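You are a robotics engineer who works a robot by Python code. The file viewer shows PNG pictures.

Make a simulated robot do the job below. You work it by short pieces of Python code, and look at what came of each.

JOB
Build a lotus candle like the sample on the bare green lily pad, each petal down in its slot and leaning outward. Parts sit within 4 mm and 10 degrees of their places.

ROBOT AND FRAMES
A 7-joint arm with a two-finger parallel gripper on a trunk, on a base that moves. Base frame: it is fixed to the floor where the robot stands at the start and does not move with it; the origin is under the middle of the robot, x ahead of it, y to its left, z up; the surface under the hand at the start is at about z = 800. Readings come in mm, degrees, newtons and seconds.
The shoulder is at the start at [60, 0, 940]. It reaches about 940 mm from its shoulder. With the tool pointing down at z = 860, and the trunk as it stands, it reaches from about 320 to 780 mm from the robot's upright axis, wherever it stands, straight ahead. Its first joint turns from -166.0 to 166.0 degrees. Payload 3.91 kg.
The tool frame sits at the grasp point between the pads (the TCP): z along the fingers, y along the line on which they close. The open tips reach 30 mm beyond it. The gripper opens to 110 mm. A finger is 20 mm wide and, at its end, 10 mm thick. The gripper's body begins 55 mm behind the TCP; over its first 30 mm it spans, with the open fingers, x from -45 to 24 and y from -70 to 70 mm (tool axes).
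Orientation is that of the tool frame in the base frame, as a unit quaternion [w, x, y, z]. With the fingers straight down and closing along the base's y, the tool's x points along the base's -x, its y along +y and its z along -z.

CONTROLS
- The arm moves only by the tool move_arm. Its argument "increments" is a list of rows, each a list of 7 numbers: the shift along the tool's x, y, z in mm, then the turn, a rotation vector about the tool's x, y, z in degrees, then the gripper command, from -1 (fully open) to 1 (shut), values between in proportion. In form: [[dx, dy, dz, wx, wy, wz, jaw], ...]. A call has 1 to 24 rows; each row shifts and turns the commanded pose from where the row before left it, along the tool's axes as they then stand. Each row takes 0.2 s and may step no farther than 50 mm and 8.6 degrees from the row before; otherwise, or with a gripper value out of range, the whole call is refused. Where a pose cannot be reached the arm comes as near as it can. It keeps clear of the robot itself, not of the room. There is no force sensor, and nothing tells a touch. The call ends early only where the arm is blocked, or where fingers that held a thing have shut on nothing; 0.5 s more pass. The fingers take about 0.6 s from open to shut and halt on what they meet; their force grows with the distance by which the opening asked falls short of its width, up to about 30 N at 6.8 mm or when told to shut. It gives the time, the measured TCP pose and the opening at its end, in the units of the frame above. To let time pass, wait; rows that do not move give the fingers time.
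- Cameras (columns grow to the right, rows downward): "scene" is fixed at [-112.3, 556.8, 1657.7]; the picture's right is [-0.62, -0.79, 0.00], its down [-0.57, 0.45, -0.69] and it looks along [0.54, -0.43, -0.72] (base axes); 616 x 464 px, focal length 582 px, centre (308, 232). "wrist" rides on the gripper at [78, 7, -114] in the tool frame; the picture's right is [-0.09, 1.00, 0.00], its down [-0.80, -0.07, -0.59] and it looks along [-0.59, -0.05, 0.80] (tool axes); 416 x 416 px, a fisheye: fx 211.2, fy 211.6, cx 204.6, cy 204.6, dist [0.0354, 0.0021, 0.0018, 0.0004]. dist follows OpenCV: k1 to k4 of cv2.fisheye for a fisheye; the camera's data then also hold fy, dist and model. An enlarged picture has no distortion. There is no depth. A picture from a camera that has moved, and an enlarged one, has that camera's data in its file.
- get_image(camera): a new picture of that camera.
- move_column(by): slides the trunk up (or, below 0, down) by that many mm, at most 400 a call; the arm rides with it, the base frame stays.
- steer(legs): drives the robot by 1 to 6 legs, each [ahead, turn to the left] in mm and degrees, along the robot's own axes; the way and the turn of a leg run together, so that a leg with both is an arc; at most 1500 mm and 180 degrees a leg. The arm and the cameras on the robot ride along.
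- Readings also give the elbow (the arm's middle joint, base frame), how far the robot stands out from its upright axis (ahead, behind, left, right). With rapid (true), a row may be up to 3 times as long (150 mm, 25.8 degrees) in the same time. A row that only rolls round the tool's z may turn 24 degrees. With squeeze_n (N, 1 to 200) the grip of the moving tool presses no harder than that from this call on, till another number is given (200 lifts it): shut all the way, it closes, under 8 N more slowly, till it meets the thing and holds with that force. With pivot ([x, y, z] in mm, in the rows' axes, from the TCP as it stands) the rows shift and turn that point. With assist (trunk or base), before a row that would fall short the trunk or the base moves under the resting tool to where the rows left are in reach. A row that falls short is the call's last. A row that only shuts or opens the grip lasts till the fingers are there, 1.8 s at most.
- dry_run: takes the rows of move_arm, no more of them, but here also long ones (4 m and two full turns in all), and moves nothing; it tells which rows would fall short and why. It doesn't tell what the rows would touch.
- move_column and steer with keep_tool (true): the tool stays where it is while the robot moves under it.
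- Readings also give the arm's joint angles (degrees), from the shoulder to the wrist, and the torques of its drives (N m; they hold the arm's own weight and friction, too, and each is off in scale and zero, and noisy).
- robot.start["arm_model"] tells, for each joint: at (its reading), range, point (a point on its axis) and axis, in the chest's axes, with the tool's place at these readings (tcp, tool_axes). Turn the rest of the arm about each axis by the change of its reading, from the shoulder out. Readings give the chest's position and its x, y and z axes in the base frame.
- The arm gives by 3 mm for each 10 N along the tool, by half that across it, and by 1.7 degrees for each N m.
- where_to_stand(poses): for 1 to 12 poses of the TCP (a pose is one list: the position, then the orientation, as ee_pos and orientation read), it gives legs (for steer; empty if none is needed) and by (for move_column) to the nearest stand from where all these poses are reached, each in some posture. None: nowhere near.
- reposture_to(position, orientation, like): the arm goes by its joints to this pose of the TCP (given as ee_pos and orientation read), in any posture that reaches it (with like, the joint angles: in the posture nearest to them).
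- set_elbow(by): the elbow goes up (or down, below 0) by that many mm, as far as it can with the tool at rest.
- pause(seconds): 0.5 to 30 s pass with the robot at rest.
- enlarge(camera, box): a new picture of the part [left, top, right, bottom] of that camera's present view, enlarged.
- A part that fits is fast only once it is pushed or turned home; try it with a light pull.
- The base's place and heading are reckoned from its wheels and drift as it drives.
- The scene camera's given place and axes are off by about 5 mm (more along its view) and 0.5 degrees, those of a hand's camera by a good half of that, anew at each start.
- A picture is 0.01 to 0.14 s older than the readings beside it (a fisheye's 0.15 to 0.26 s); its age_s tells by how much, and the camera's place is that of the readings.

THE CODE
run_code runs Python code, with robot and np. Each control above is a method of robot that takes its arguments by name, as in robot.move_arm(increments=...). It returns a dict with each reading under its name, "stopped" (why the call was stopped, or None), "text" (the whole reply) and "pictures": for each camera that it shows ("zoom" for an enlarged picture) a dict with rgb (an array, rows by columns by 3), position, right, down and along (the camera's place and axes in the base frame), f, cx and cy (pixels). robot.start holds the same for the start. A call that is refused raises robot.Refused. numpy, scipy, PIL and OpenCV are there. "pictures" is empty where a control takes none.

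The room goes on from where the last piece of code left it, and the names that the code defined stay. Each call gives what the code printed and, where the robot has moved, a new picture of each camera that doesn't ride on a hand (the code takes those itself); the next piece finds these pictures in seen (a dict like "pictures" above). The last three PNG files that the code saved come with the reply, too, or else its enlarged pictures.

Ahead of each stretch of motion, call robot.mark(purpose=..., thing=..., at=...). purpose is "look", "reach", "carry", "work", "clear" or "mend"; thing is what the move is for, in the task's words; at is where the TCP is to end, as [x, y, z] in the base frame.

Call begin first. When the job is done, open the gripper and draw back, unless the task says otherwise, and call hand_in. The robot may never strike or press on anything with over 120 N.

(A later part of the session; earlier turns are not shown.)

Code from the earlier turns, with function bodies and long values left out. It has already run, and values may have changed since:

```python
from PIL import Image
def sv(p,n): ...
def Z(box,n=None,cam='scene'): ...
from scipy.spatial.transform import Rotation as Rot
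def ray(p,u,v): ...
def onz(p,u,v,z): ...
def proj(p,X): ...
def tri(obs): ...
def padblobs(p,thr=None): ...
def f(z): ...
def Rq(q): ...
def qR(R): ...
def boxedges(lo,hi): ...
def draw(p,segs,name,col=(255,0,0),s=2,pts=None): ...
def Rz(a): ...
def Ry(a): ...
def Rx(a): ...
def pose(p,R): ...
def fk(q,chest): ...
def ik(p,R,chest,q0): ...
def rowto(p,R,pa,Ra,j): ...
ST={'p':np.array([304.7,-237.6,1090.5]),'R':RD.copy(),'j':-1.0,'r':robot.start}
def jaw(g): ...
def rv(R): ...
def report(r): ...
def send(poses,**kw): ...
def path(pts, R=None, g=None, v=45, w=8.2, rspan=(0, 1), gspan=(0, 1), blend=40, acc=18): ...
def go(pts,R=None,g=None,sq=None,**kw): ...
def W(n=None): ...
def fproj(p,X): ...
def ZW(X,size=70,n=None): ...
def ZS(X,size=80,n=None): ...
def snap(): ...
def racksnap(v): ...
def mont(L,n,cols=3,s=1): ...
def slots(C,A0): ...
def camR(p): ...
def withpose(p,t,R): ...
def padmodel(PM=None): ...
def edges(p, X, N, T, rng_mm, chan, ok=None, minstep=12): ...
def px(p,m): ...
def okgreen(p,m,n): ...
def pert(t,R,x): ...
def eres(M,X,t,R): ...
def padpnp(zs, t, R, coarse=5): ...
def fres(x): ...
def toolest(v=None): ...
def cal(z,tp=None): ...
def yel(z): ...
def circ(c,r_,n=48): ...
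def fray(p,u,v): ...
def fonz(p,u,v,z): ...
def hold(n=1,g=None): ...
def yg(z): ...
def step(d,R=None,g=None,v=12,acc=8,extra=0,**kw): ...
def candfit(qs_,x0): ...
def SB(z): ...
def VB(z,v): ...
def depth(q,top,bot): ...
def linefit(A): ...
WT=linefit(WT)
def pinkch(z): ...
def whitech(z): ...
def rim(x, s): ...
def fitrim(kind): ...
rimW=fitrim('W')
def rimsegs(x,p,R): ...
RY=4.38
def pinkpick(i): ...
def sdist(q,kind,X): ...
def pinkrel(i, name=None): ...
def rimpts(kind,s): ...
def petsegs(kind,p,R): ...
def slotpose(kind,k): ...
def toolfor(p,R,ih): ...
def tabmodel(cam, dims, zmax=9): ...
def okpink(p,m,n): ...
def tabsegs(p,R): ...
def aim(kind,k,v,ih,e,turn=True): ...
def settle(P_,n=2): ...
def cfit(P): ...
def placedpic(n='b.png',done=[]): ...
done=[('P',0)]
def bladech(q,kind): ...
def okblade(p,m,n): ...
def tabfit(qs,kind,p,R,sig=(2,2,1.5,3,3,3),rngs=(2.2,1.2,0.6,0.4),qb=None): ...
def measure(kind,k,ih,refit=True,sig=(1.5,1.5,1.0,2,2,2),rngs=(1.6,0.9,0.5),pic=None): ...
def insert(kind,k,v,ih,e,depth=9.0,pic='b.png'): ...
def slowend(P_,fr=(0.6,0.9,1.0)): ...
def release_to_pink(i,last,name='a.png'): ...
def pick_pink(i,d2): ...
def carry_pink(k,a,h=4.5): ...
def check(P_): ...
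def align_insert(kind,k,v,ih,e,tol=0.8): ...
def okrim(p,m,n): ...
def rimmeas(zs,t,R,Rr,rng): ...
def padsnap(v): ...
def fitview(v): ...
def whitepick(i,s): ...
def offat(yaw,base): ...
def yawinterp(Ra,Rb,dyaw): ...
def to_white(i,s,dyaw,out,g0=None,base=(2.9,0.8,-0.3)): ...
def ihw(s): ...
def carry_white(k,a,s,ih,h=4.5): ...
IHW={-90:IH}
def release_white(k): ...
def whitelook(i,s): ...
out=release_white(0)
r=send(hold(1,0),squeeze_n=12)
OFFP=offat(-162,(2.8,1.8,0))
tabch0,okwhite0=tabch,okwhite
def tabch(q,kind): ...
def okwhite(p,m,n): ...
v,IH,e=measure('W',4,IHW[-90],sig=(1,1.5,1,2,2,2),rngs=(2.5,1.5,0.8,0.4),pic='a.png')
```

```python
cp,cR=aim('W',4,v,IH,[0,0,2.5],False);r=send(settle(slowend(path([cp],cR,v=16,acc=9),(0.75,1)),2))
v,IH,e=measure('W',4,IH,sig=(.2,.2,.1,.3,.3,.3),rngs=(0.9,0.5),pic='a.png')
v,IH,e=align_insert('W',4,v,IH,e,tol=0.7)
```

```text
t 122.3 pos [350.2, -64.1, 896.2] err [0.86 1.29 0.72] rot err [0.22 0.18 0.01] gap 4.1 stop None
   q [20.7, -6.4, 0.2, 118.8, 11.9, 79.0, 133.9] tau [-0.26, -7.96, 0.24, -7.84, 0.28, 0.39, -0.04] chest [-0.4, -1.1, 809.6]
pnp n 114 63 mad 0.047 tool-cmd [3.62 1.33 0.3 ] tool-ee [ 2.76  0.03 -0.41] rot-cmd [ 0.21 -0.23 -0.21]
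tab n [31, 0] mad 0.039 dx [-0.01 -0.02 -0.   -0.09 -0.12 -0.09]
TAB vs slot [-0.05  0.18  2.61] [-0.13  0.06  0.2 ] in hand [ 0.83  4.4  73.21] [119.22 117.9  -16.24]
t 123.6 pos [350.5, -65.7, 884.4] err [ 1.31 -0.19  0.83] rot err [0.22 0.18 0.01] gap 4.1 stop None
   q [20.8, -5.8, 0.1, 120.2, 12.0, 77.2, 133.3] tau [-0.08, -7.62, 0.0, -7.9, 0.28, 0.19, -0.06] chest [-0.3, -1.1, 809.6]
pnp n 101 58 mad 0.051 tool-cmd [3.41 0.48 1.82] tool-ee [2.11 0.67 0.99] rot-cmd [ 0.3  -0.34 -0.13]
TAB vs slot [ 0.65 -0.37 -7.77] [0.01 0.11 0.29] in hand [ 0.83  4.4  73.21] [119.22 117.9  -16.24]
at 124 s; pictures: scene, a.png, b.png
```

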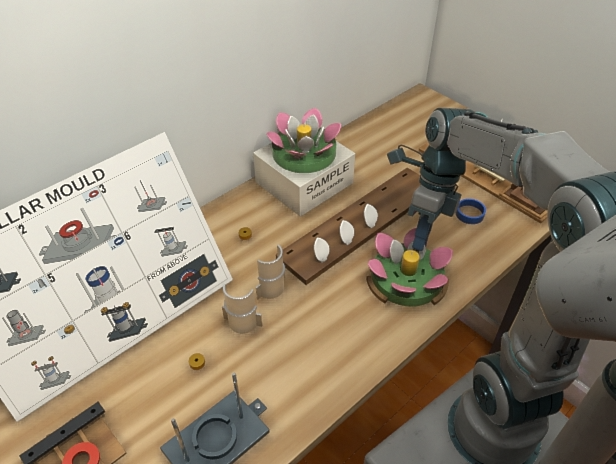

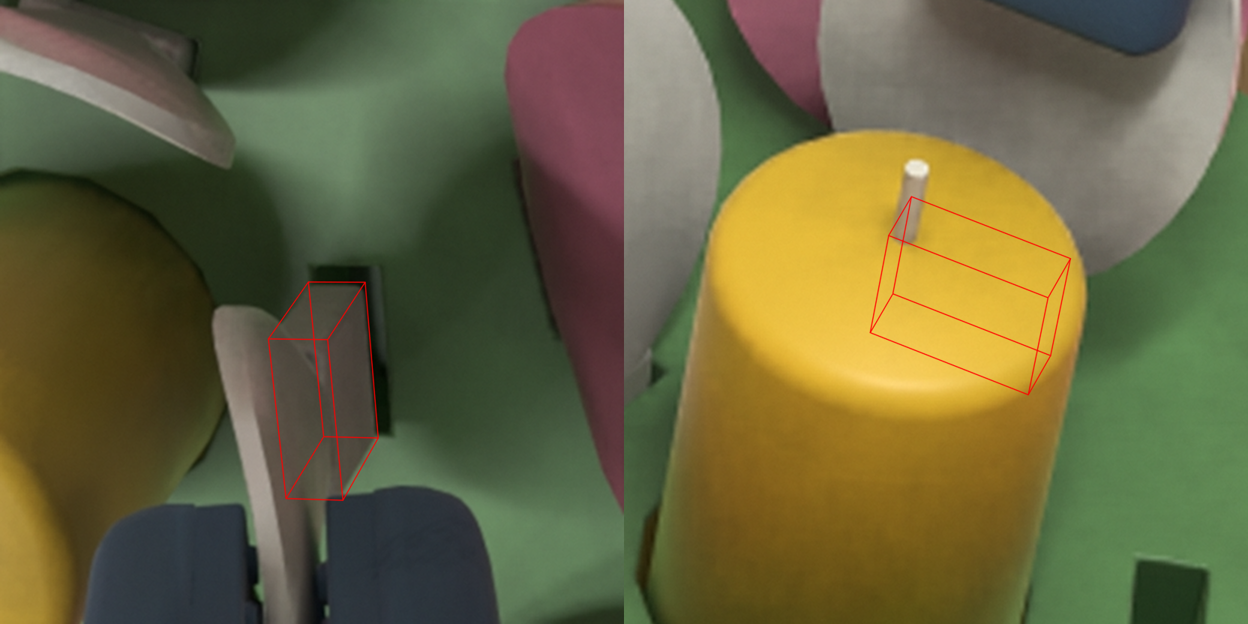

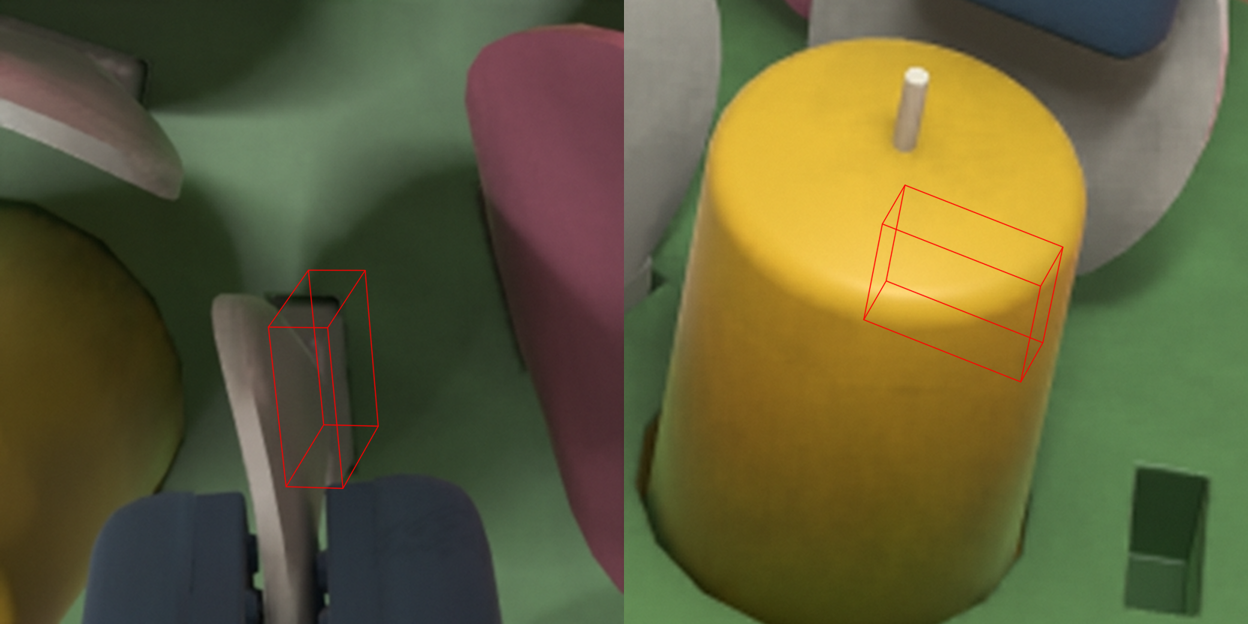

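```python
def to_white(i,s,dyaw,out,base=(2.9,0.8,-0.3)):
    tp,tR=whitepick(i,s);tp=tp-offat(s,base)
    robot.mark(purpose='reach',thing='white petal',at=list(map(float,tp)))
    u=-tR[:,2];H=930
    pts=[ST['p']+out*(H-ST['p'][2])/out[2],tp+u*(H-tp[2])/u[2],tp]
    L=np.linalg.norm(np.diff([ST['p']]+pts,axis=0),axis=1).sum()-14
    P_=path(pts,R=yawinterp(ST['R'],tR,dyaw),g=26,rspan=(27/L,1-45/L),gspan=(60/L,0.75),blend=18,acc=12)
    check(P_);return send(settle(slowend(P_),1))
out=release_white(4)
r=to_white(2,-90,72,out,base=(2.9,0.2,0.2));zl=whitelook(2,-90)
```

```text
t 124.2 pos [350.5, -65.7, 884.3] err [ 1.31 -0.19  0.73] rot err [0.22 0.18 0.01] gap 12.8 stop None
   q [20.8, -5.8, 0.1, 120.3, 12.0, 77.1, 133.3] tau [-0.44, -7.8, 0.51, -7.59, 0.28, 0.26, -0.02] chest [-0.4, -1.1, 809.6]
14 every row is in reach
t 127.7 pos [485.6, -53.4, 874.8] err [ 0.48  0.52 -0.59] rot err [ 0.12 -0.03  0.26] gap 26.2 stop None
   q [14.6, 16.1, 10.7, 95.4, -5.1, 83.7, 82.8] tau [0.1, -15.34, 0.58, -7.87, -0.01, 0.31, -0.04] chest [-0.3, -1.1, 809.9]
at 128 s; pictures: scene, a.png, b.png
```

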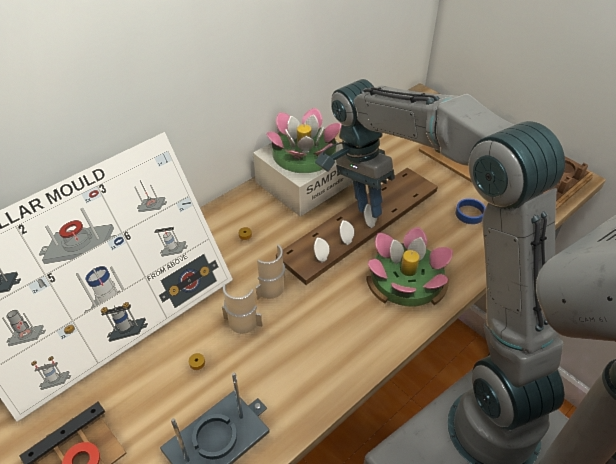

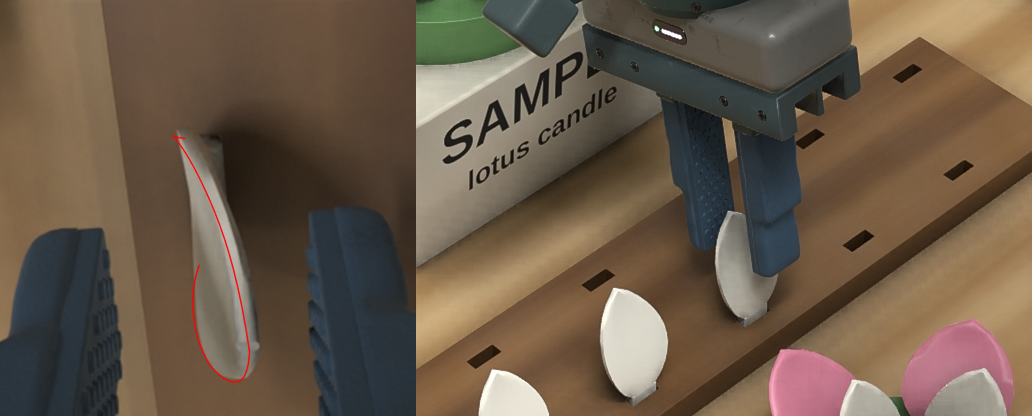

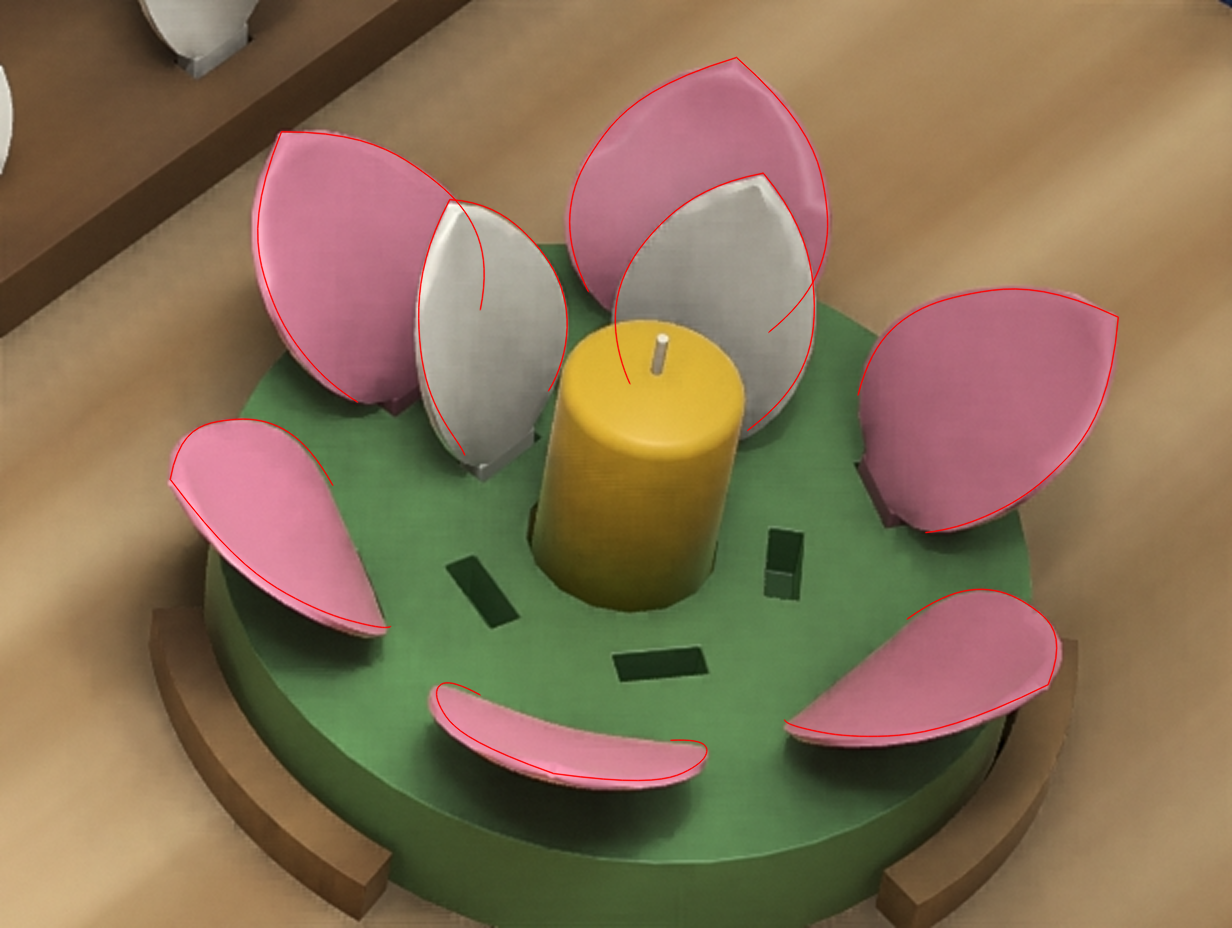

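```python
r=send(hold(1,0),squeeze_n=12);assert 0.5<r['finger_gap']<8
def carry_white(k,a,s,ih,h=4.5,base=(3.3,1.3,0.2)):
    global OFFP
    OFFP=offat(a+s,base)
    sp,sR=slotpose('W',k);tp,tR=toolfor(sp+[0,0,h],sR,ih);tp=tp-OFFP
    robot.mark(purpose='carry',thing='white petal',at=list(map(float,tp-[0,0,h+9])))
    pts=[ST['p']*[1,1,0]+[0,0,958],tp*[1,1,0]+[0,0,958],tp]
    L=np.linalg.norm(np.diff([ST['p']]+pts,axis=0),axis=1).sum()-12
    P_=path(pts,R=yawinterp(ST['R'],tR,a),rspan=(62/L,1-55/L),blend=16,acc=11)
    check(P_);return send(settle(slowend(P_),1))
IHW[-90]=(np.array([0.2,4.1,73.2]),IHW[-90][1])
carry_white(1,72,-90,IHW[-90],h=4)
v,IH,e=measure('W',1,IHW[-90],sig=(1,1.5,1,2,2,2),rngs=(2.5,1.5,0.8,0.4),pic='a.png');w=W('b.png')
```

```text
t 129.7 pos [484.4, -53.4, 875.6] err [-0.72  0.52  0.21] rot err [-0.01  0.2  -0.05] gap 4.2 stop None
   q [14.5, 16.1, 10.6, 95.4, -5.1, 83.8, 82.9] tau [0.16, -15.67, 0.9, -8.04, 0.22, -0.01, -0.07] chest [-0.6, -1.1, 809.9]
16 every row is in reach
t 133.7 pos [345.6, 17.6, 896.3] err [-0.3   1.03 -0.61] rot err [ 0.07 -0.09 -0.14] gap 4.2 stop None
   q [7.1, -11.0, 17.7, 122.4, -11.5, 74.9, 27.8] tau [-0.63, -5.44, -0.02, -7.53, -0.25, 0.17, -0.01] chest [-0.4, -1.0, 809.9]
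pnp n 152 25 mad 0.046 tool-cmd [1.94 1.32 0.02] tool-ee [2.24 0.28 0.64] rot-cmd [ 0.29  0.46 -0.27]
tab n [31, 32] mad 0.059 dx [-0.46  0.36  0.04 -0.5  -0.6   0.32]
TAB vs slot [0.22 0.54 3.72] [ 0.02 -0.77  0.05] in hand [ 0.12  4.12 73.25] [118.77 117.67 -16.72]
at 134 s; pictures: scene, a.png, b.png
```

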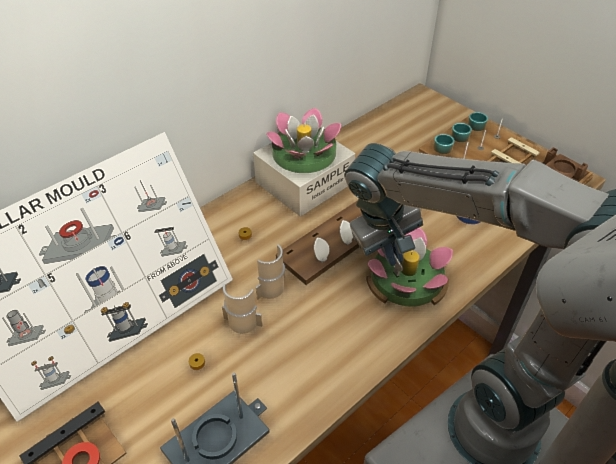

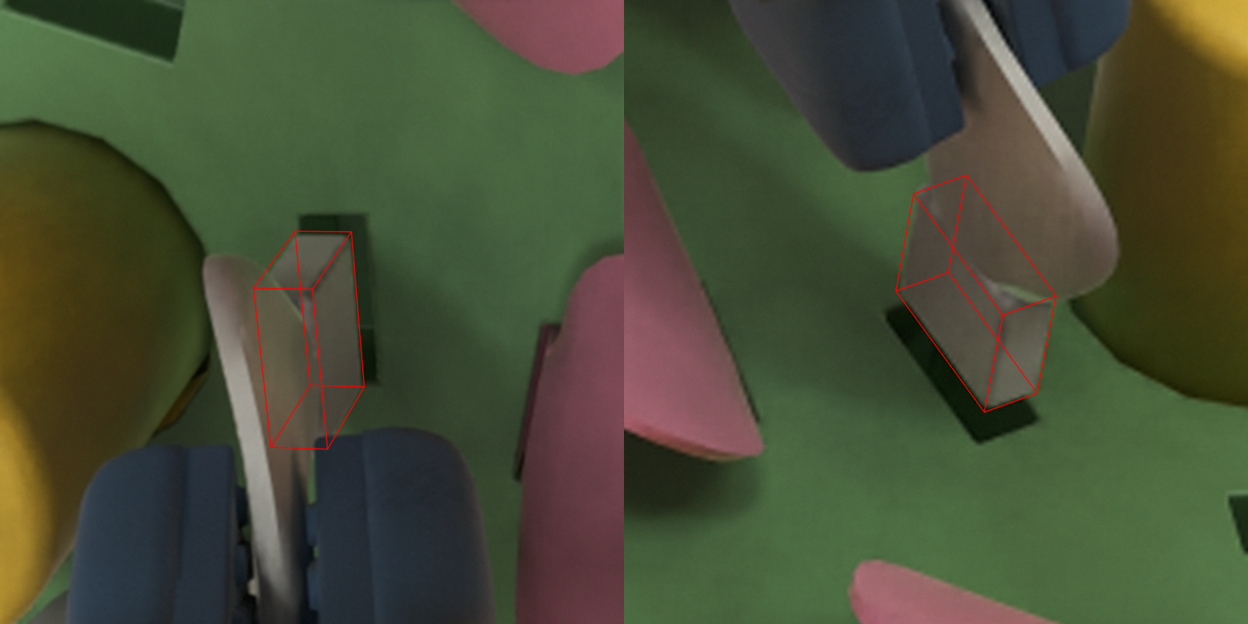

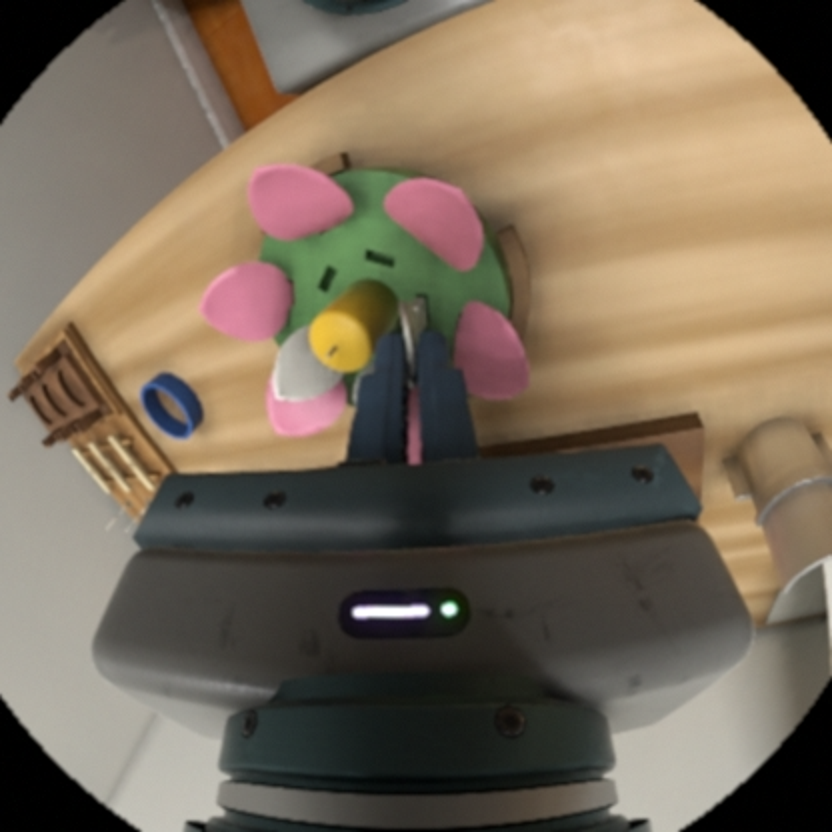

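```python
v,IH,e=align_insert('W',1,v,IH,e,tol=0.7)
```

```text
t 135.0 pos [346.2, 16.5, 884.5] err [-0.17  0.27  0.6 ] rot err [ 0.07 -0.09 -0.14] gap 4.2 stop None
   q [7.1, -10.3, 17.9, 123.9, -11.9, 72.8, 28.6] tau [-0.15, -5.34, -0.04, -7.51, -0.25, 0.18, -0.05] chest [-0.4, -1.0, 809.9]
pnp n 128 22 mad 0.046 tool-cmd [2.14 1.32 1.2 ] tool-ee [2.32 1.05 0.59] rot-cmd [ 0.28  0.49 -0.26]
TAB vs slot [ 0.03 -0.17 -8.12] [ 0.04 -0.75  0.06] in hand [ 0.12  4.12 73.25] [118.77 117.67 -16.72]
at 135 s; pictures: scene, b.png
```

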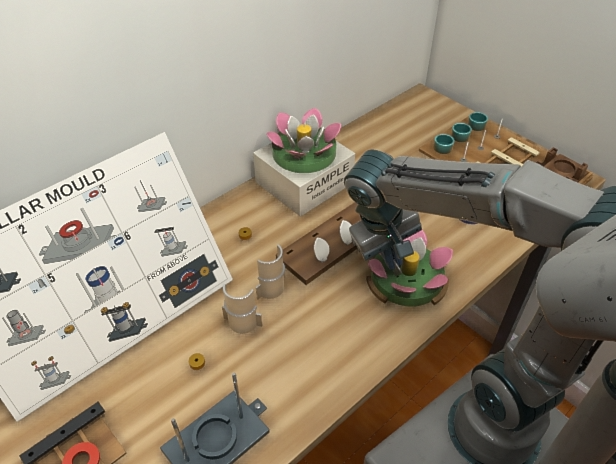

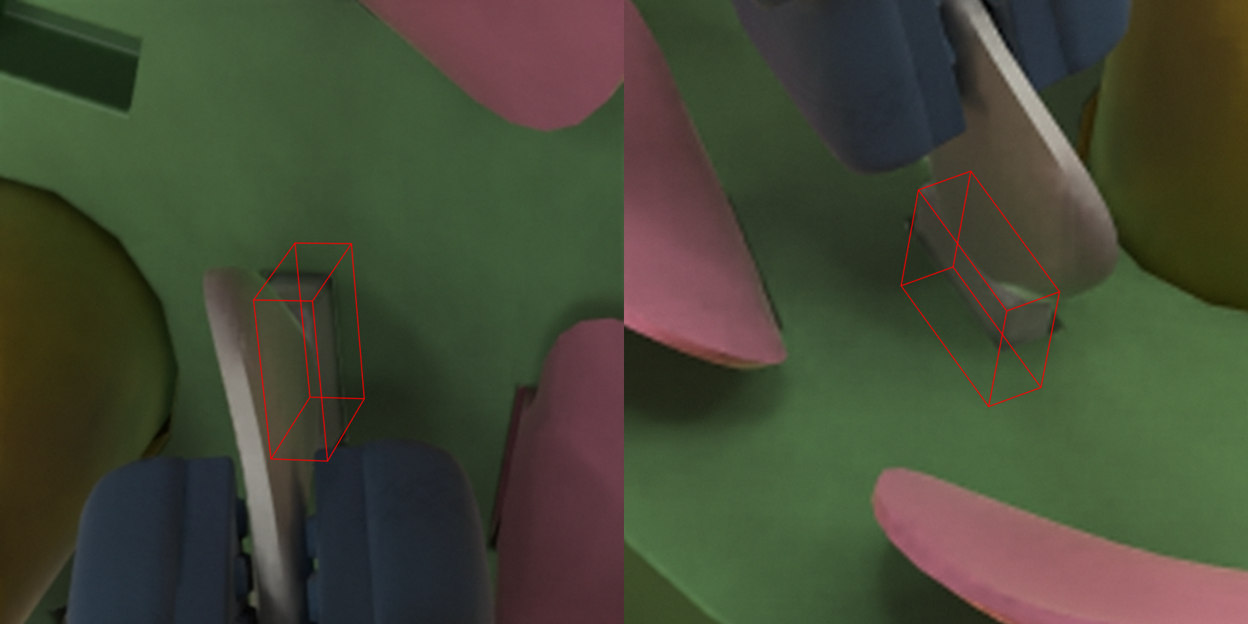

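```python
out=release_white(1)
r=to_white(0,90,108,out,base=(3.2,0.2,0.2));zl=whitelook(0,90)
```

```text
t 135.6 pos [346.2, 16.6, 884.2] err [-0.17  0.37  0.3 ] rot err [ 0.07 -0.09 -0.14] gap 13.2 stop None
   q [7.0, -10.2, 17.9, 124.0, -11.9, 72.8, 28.6] tau [-0.36, -5.55, -0.24, -8.01, -0.24, 0.27, -0.05] chest [-0.4, -1.0, 809.9]
19 every row is in reach
t 140.1 pos [472.0, 85.4, 875.8] err [-1.63  0.92  0.41] rot err [ 0.15  0.21 -0.07] gap 26.3 stop None
   q [5.3, 15.8, 19.6, 96.5, -2.5, 83.5, -79.4] tau [-0.25, -14.99, 1.06, -7.41, 0.04, 0.29, -0.03] chest [-0.4, -1.0, 809.9]
at 140 s; pictures: scene, a.png, b.png
```

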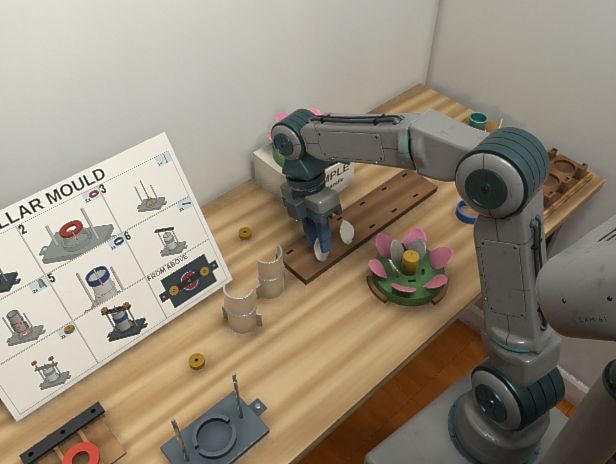

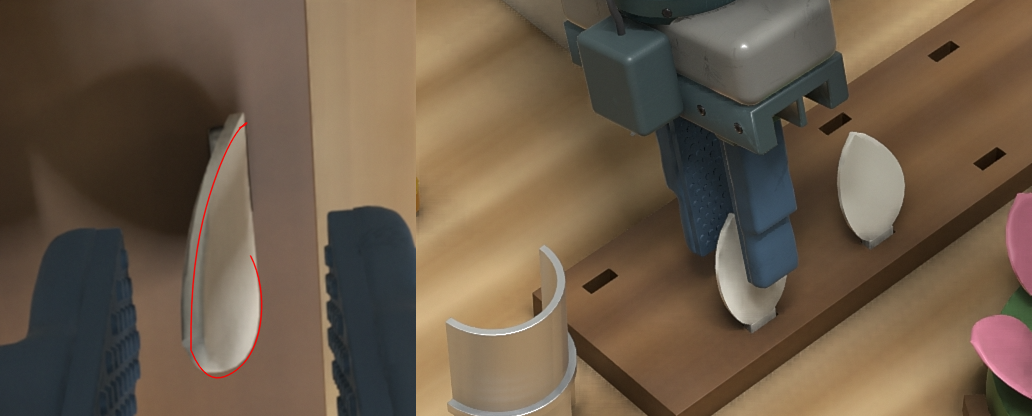

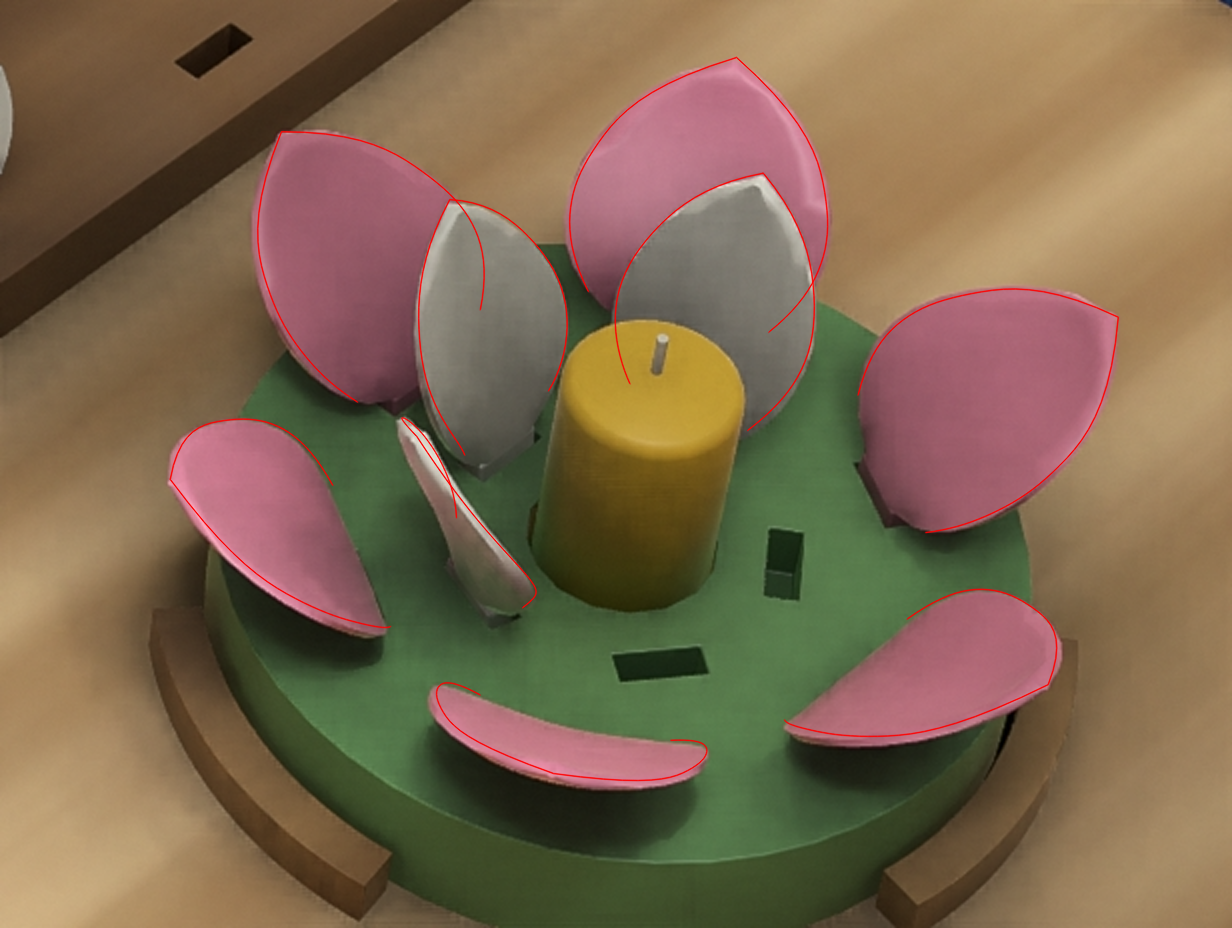

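```python
r=send(hold(1,0),squeeze_n=12);assert 0.5<r['finger_gap']<8
IHW[90]=(np.array([0.2,-4.1,73.2]),Rz(180)@IHW[-90][1])
carry_white(3,-144,90,IHW[90],h=4)
v,IH,e=measure('W',3,IHW[90],sig=(1,1.5,1,2,2,2),rngs=(2.5,1.5,0.8,0.4),pic='a.png');w=W('b.png')
```

```text
t 142.0 pos [473.0, 85.9, 876.0] err [-0.63  1.42  0.61] rot err [-0.18  0.21 -0.1 ] gap 4.2 stop None
   q [5.0, 15.8, 19.7, 96.4, -2.8, 83.7, -79.0] tau [0.47, -15.58, 1.09, -8.27, -0.07, -0.27, -0.05] chest [-0.5, -1.0, 809.9]
25 every row is in reach
t 149.3 pos [304.2, -54.2, 898.5] err [1.52 0.19 1.59] rot err [-0.03  0.03  0.22] gap 4.2 stop None
   q [77.2, -32.6, 33.4, 133.1, 34.2, 77.2, -6.9] tau [-0.45, 2.73, -2.75, -7.84, 0.38, 0.2, -0.03] chest [-0.4, -1.0, 809.5]
pnp n 124 55 mad 0.046 tool-cmd [2.54 1.08 0.97] tool-ee [ 1.02  0.89 -0.61] rot-cmd [0.05 0.29 0.24]
tab n [29, 27] mad 0.03 dx [-0.6  -0.99 -0.67 -0.31 -0.25 -1.66]
TAB vs slot [ 0.28 -0.2   4.01] [-0.53 -0.45 -1.42] in hand [ 1.15 -3.91 74.  ] [-120.06  117.11   16.83]
at 149 s; pictures: scene, a.png, b.png
```

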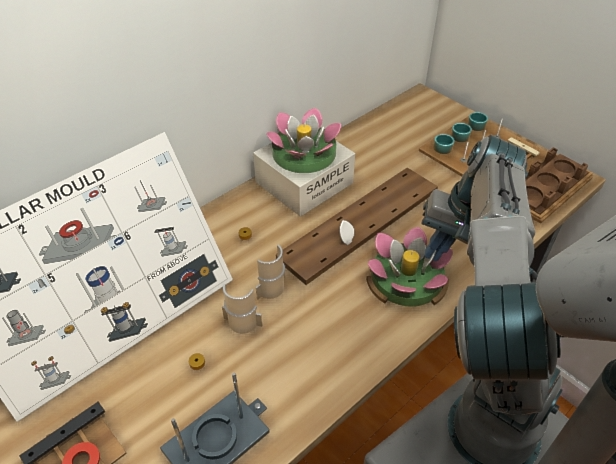

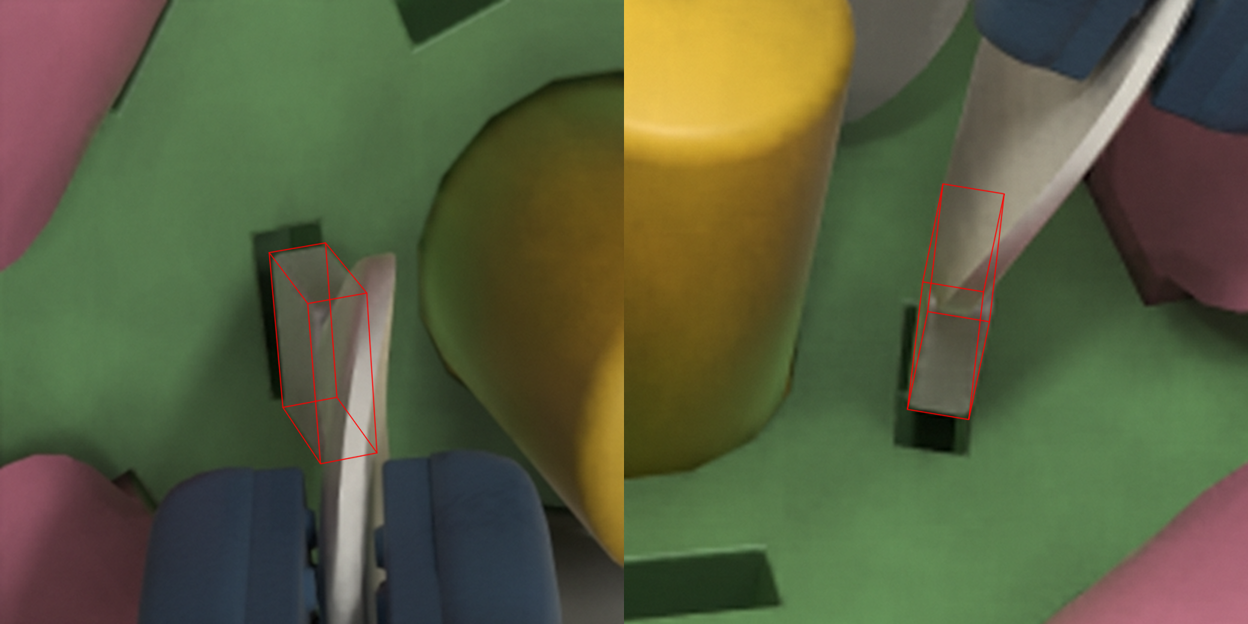

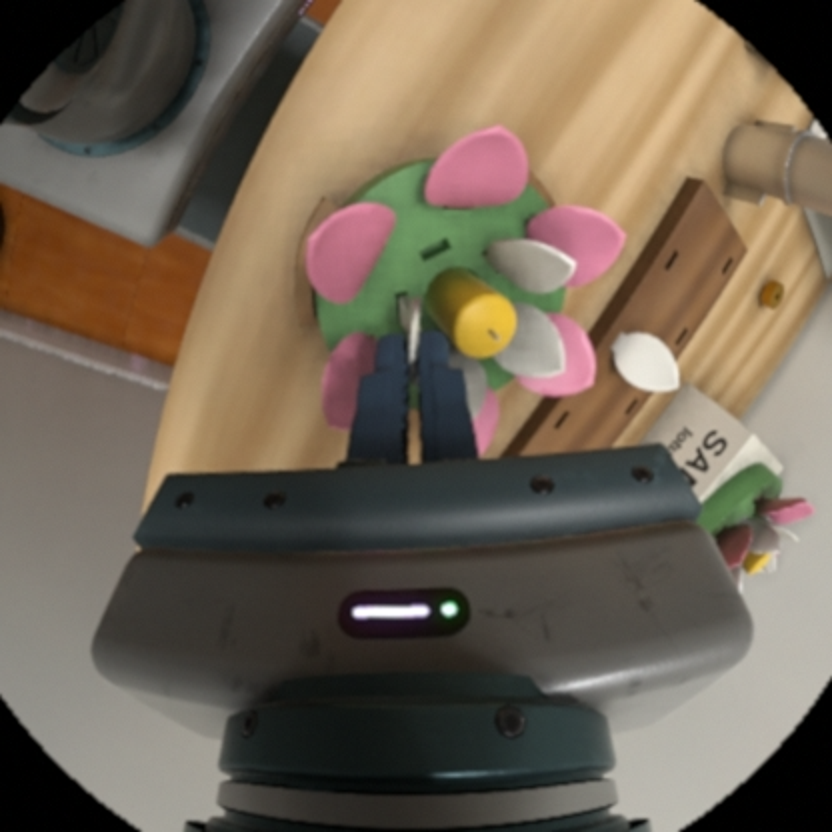

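```python
v,IH,e=align_insert('W',3,v,IH,e,tol=0.7)
```

```text
t 150.6 pos [303.7, -54.1, 883.8] err [0.69 0.26 0.2 ] rot err [ 0.03 -0.12  0.21] gap 4.2 stop None
   q [76.9, -32.1, 34.2, 135.0, 34.7, 74.8, -7.3] tau [-0.53, 3.55, -2.09, -7.77, 0.34, 0.24, -0.01] chest [-0.4, -1.0, 809.5]
pnp n 77 53 mad 0.038 tool-cmd [2.08 1.55 2.62] tool-ee [1.4  1.29 2.42] rot-cmd [0.03 0.21 0.12]
TAB vs slot [-0.03 -0.53 -7.64] [-0.46 -0.39 -1.54] in hand [ 1.15 -3.91 74.  ] [-120.06  117.11   16.83]
at 151 s; pictures: scene, b.png
```

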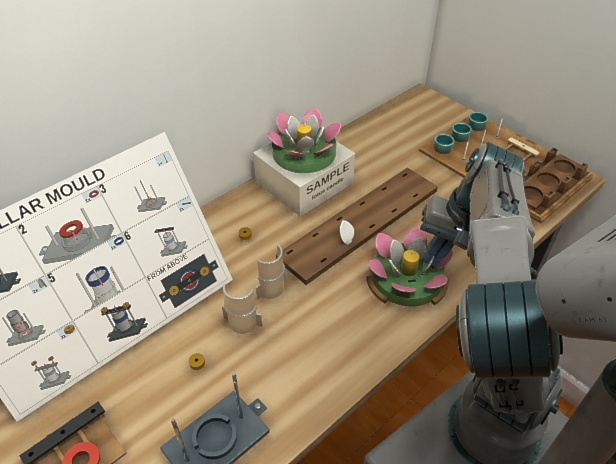

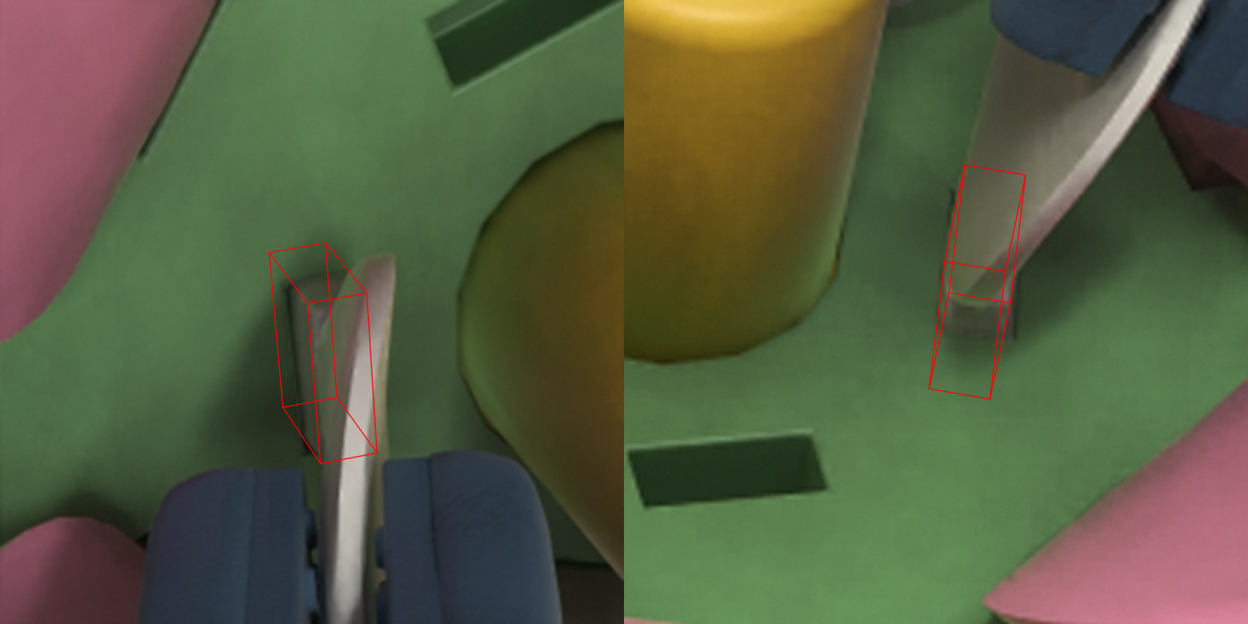

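```python
out=release_white(3)
r=to_white(1,-90,-36,out,base=(2.9,0.2,0.2));zl=whitelook(1,-90)
```

```text
t 151.2 pos [303.7, -53.9, 883.7] err [0.69 0.46 0.1 ] rot err [ 0.03 -0.12  0.21] gap 14.1 stop None
   q [76.9, -32.2, 34.2, 135.0, 34.7, 74.8, -7.3] tau [-0.31, 3.03, -2.21, -7.84, 0.37, 0.18, -0.05] chest [-0.4, -1.0, 809.5]
11 every row is in reach
t 154.1 pos [481.1, 15.7, 875.6] err [1.18 1.82 0.21] rot err [ 0.1  -0.03  0.1 ] gap 24.5 stop None
   q [122.6, -42.3, 93.5, 96.6, 33.3, 94.6, 51.3] tau [-0.17, 15.59, -6.34, -5.83, -0.2, 0.31, -0.05] chest [-0.3, -1.0, 810.2]
at 154 s; pictures: scene, a.png, b.png
```

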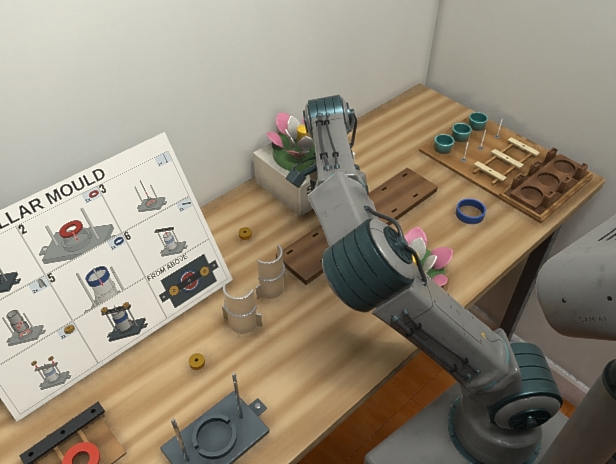

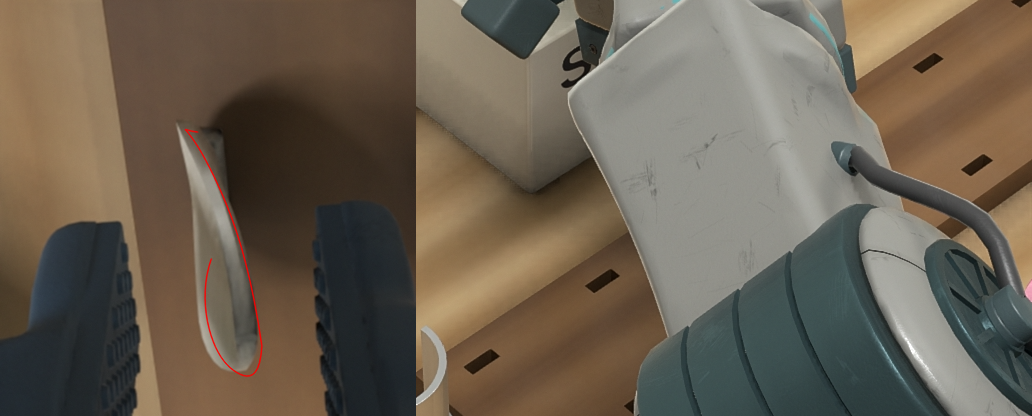

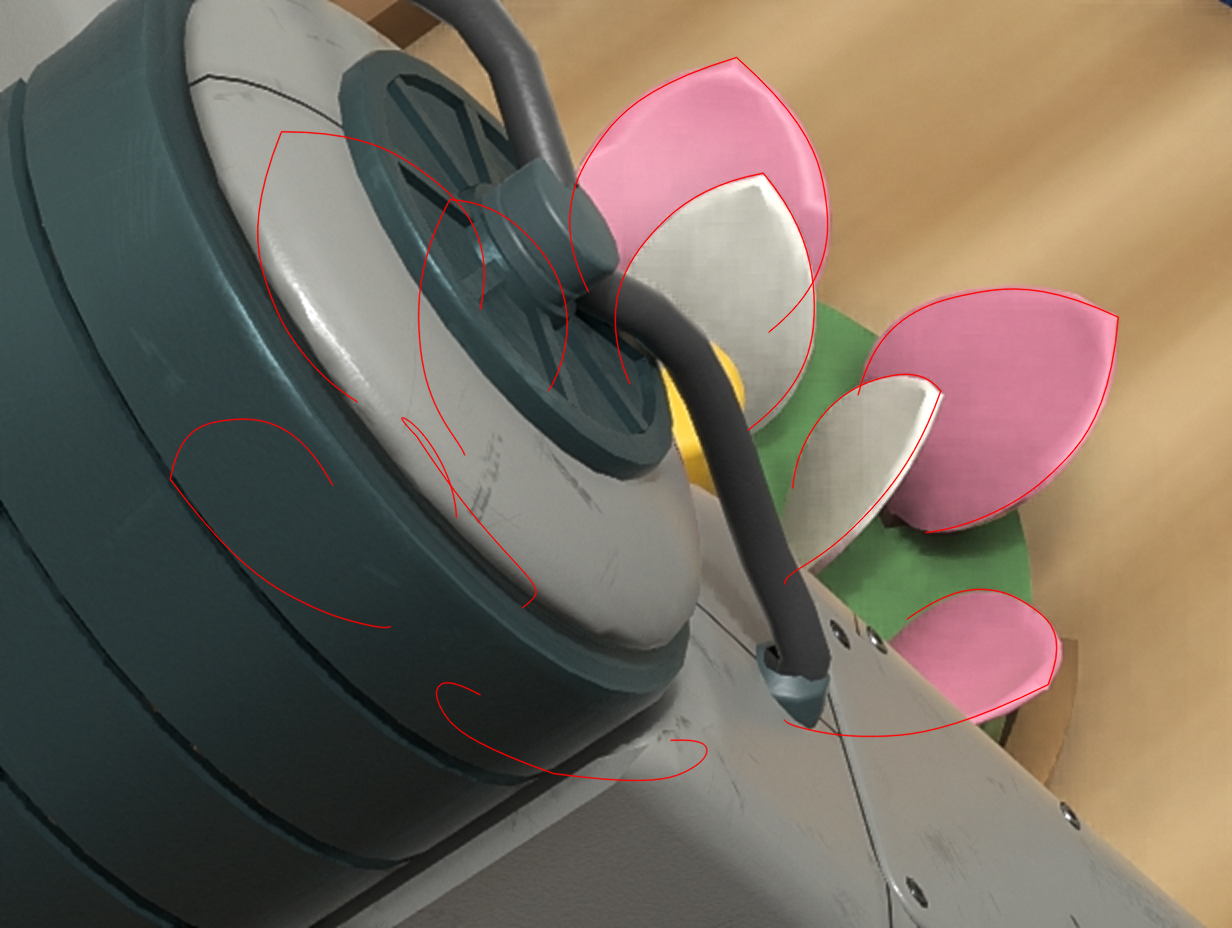

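```python
print(ST['r']['text'])
sp,sR=slotpose('W',2);tp,tR=toolfor(sp+[0,0,-10],sR,IHW[-90]);tp=tp-offat(54,(3.3,1.3,0.2))
pts=[ST['p']*[1,1,0]+[0,0,958],tp*[1,1,0]+[0,0,958],tp]
L=np.linalg.norm(np.diff([ST['p']]+pts,axis=0),axis=1).sum()-12
check(path(pts,R=yawinterp(ST['R'],tR,144),rspan=(62/L,1-69/L),blend=16,acc=11))
w=W('a.png')
```

```text
clock: 154.1
ee_pos: [481.1, 15.7, 875.6]
orientation: [-0.089, 0.673, 0.728, -0.095]
finger_gap: 24.5
joint angles: [122.6, -42.3, 93.5, 96.6, 33.3, 94.6, 51.3]
joint torques: [-0.17, 15.59, -6.34, -5.83, -0.2, 0.31, -0.05]
elbow: [231.4, 196.6, 1089.7]
joints allow a turn about the tool's z of: [140.0, -250.0]
trunk travel left (down, up): [-255.0, 355.0]
robot x, y, heading: [-1.9, -0.8, -0.2]
stands out: [596.0, 250.0, 281.0, 258.0]
chest position: [-0.3, -1.0, 810.2]
chest axes: [[1.0, -0.0001, 0.0], [0.0001, 1.0, -0.0002], [0.0, 0.0002, 1.0]]
25 every row is in reach
at 154 s; pictures: scene, a.png
```

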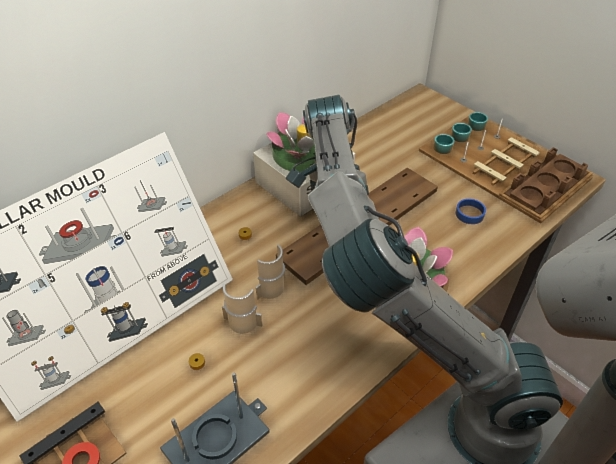

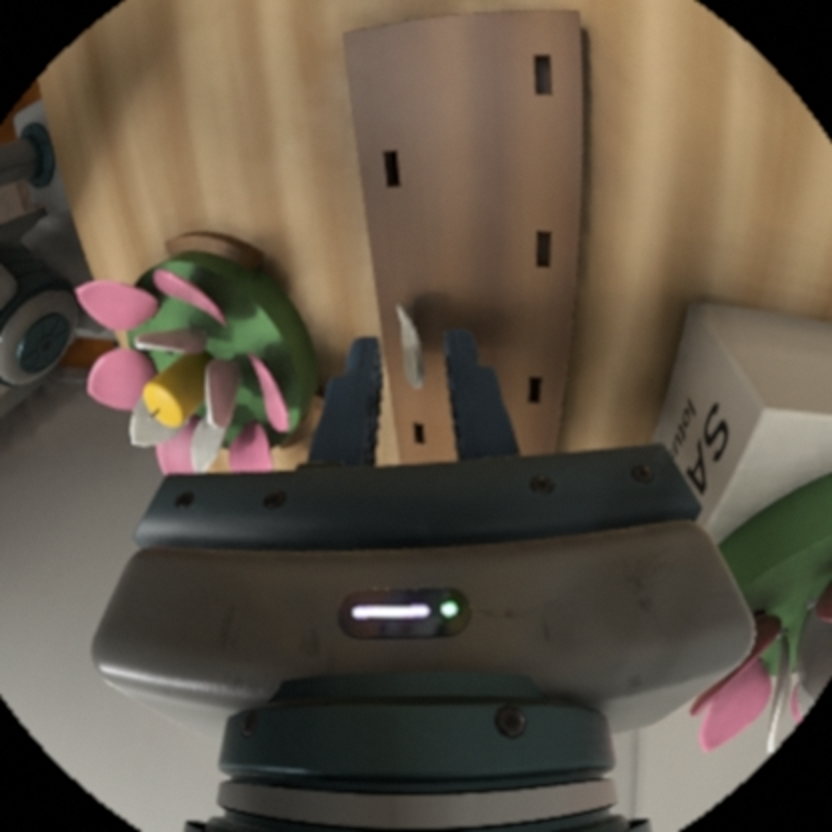

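```python
r=send(hold(1,0),squeeze_n=12);assert 0.5<r['finger_gap']<8
carry_white(2,144,-90,IHW[-90],h=5)
v,IH,e=measure('W',2,IHW[-90],sig=(1,1.5,1,2,2,2),rngs=(2.5,1.5,0.8,0.4),pic='a.png');w=W('b.png')
```

```text
t 156.1 pos [480.0, 14.3, 875.5] err [0.08 0.42 0.11] rot err [-0.03  0.54 -0.13] gap 4.1 stop None
   q [122.8, -42.4, 93.5, 96.5, 33.0, 95.0, 51.3] tau [0.1, 15.29, -6.05, -7.24, 0.37, -0.26, -0.03] chest [-0.5, -1.0, 810.2]
25 every row is in reach
t 162.8 pos [298.3, 0.7, 898.7] err [0.3  1.93 0.79] rot err [ 0.1  -0.03 -0.01] gap 3.9 stop None
   q [94.2, 49.1, 142.6, 136.0, -43.3, 87.5, 3.5] tau [-0.01, -7.48, 4.67, -7.13, -0.38, 0.14, -0.01] chest [-0.4, -1.1, 809.7]
pnp n 82 52 mad 0.034 tool-cmd [2.24 2.1  1.27] tool-ee [1.94 0.16 0.48] rot-cmd [-0.24  0.34  0.03]
tab n [28, 32] mad 0.069 dx [ 0.63 -0.04 -2.97 -0.67  2.15 -0.16]
TAB vs slot [ 0.77 -1.59  3.46] [-0.29  1.99 -0.13] in hand [-0.33  3.8  75.95] [119.74 119.69 -13.9 ]
at 163 s; pictures: scene, a.png, b.png
```

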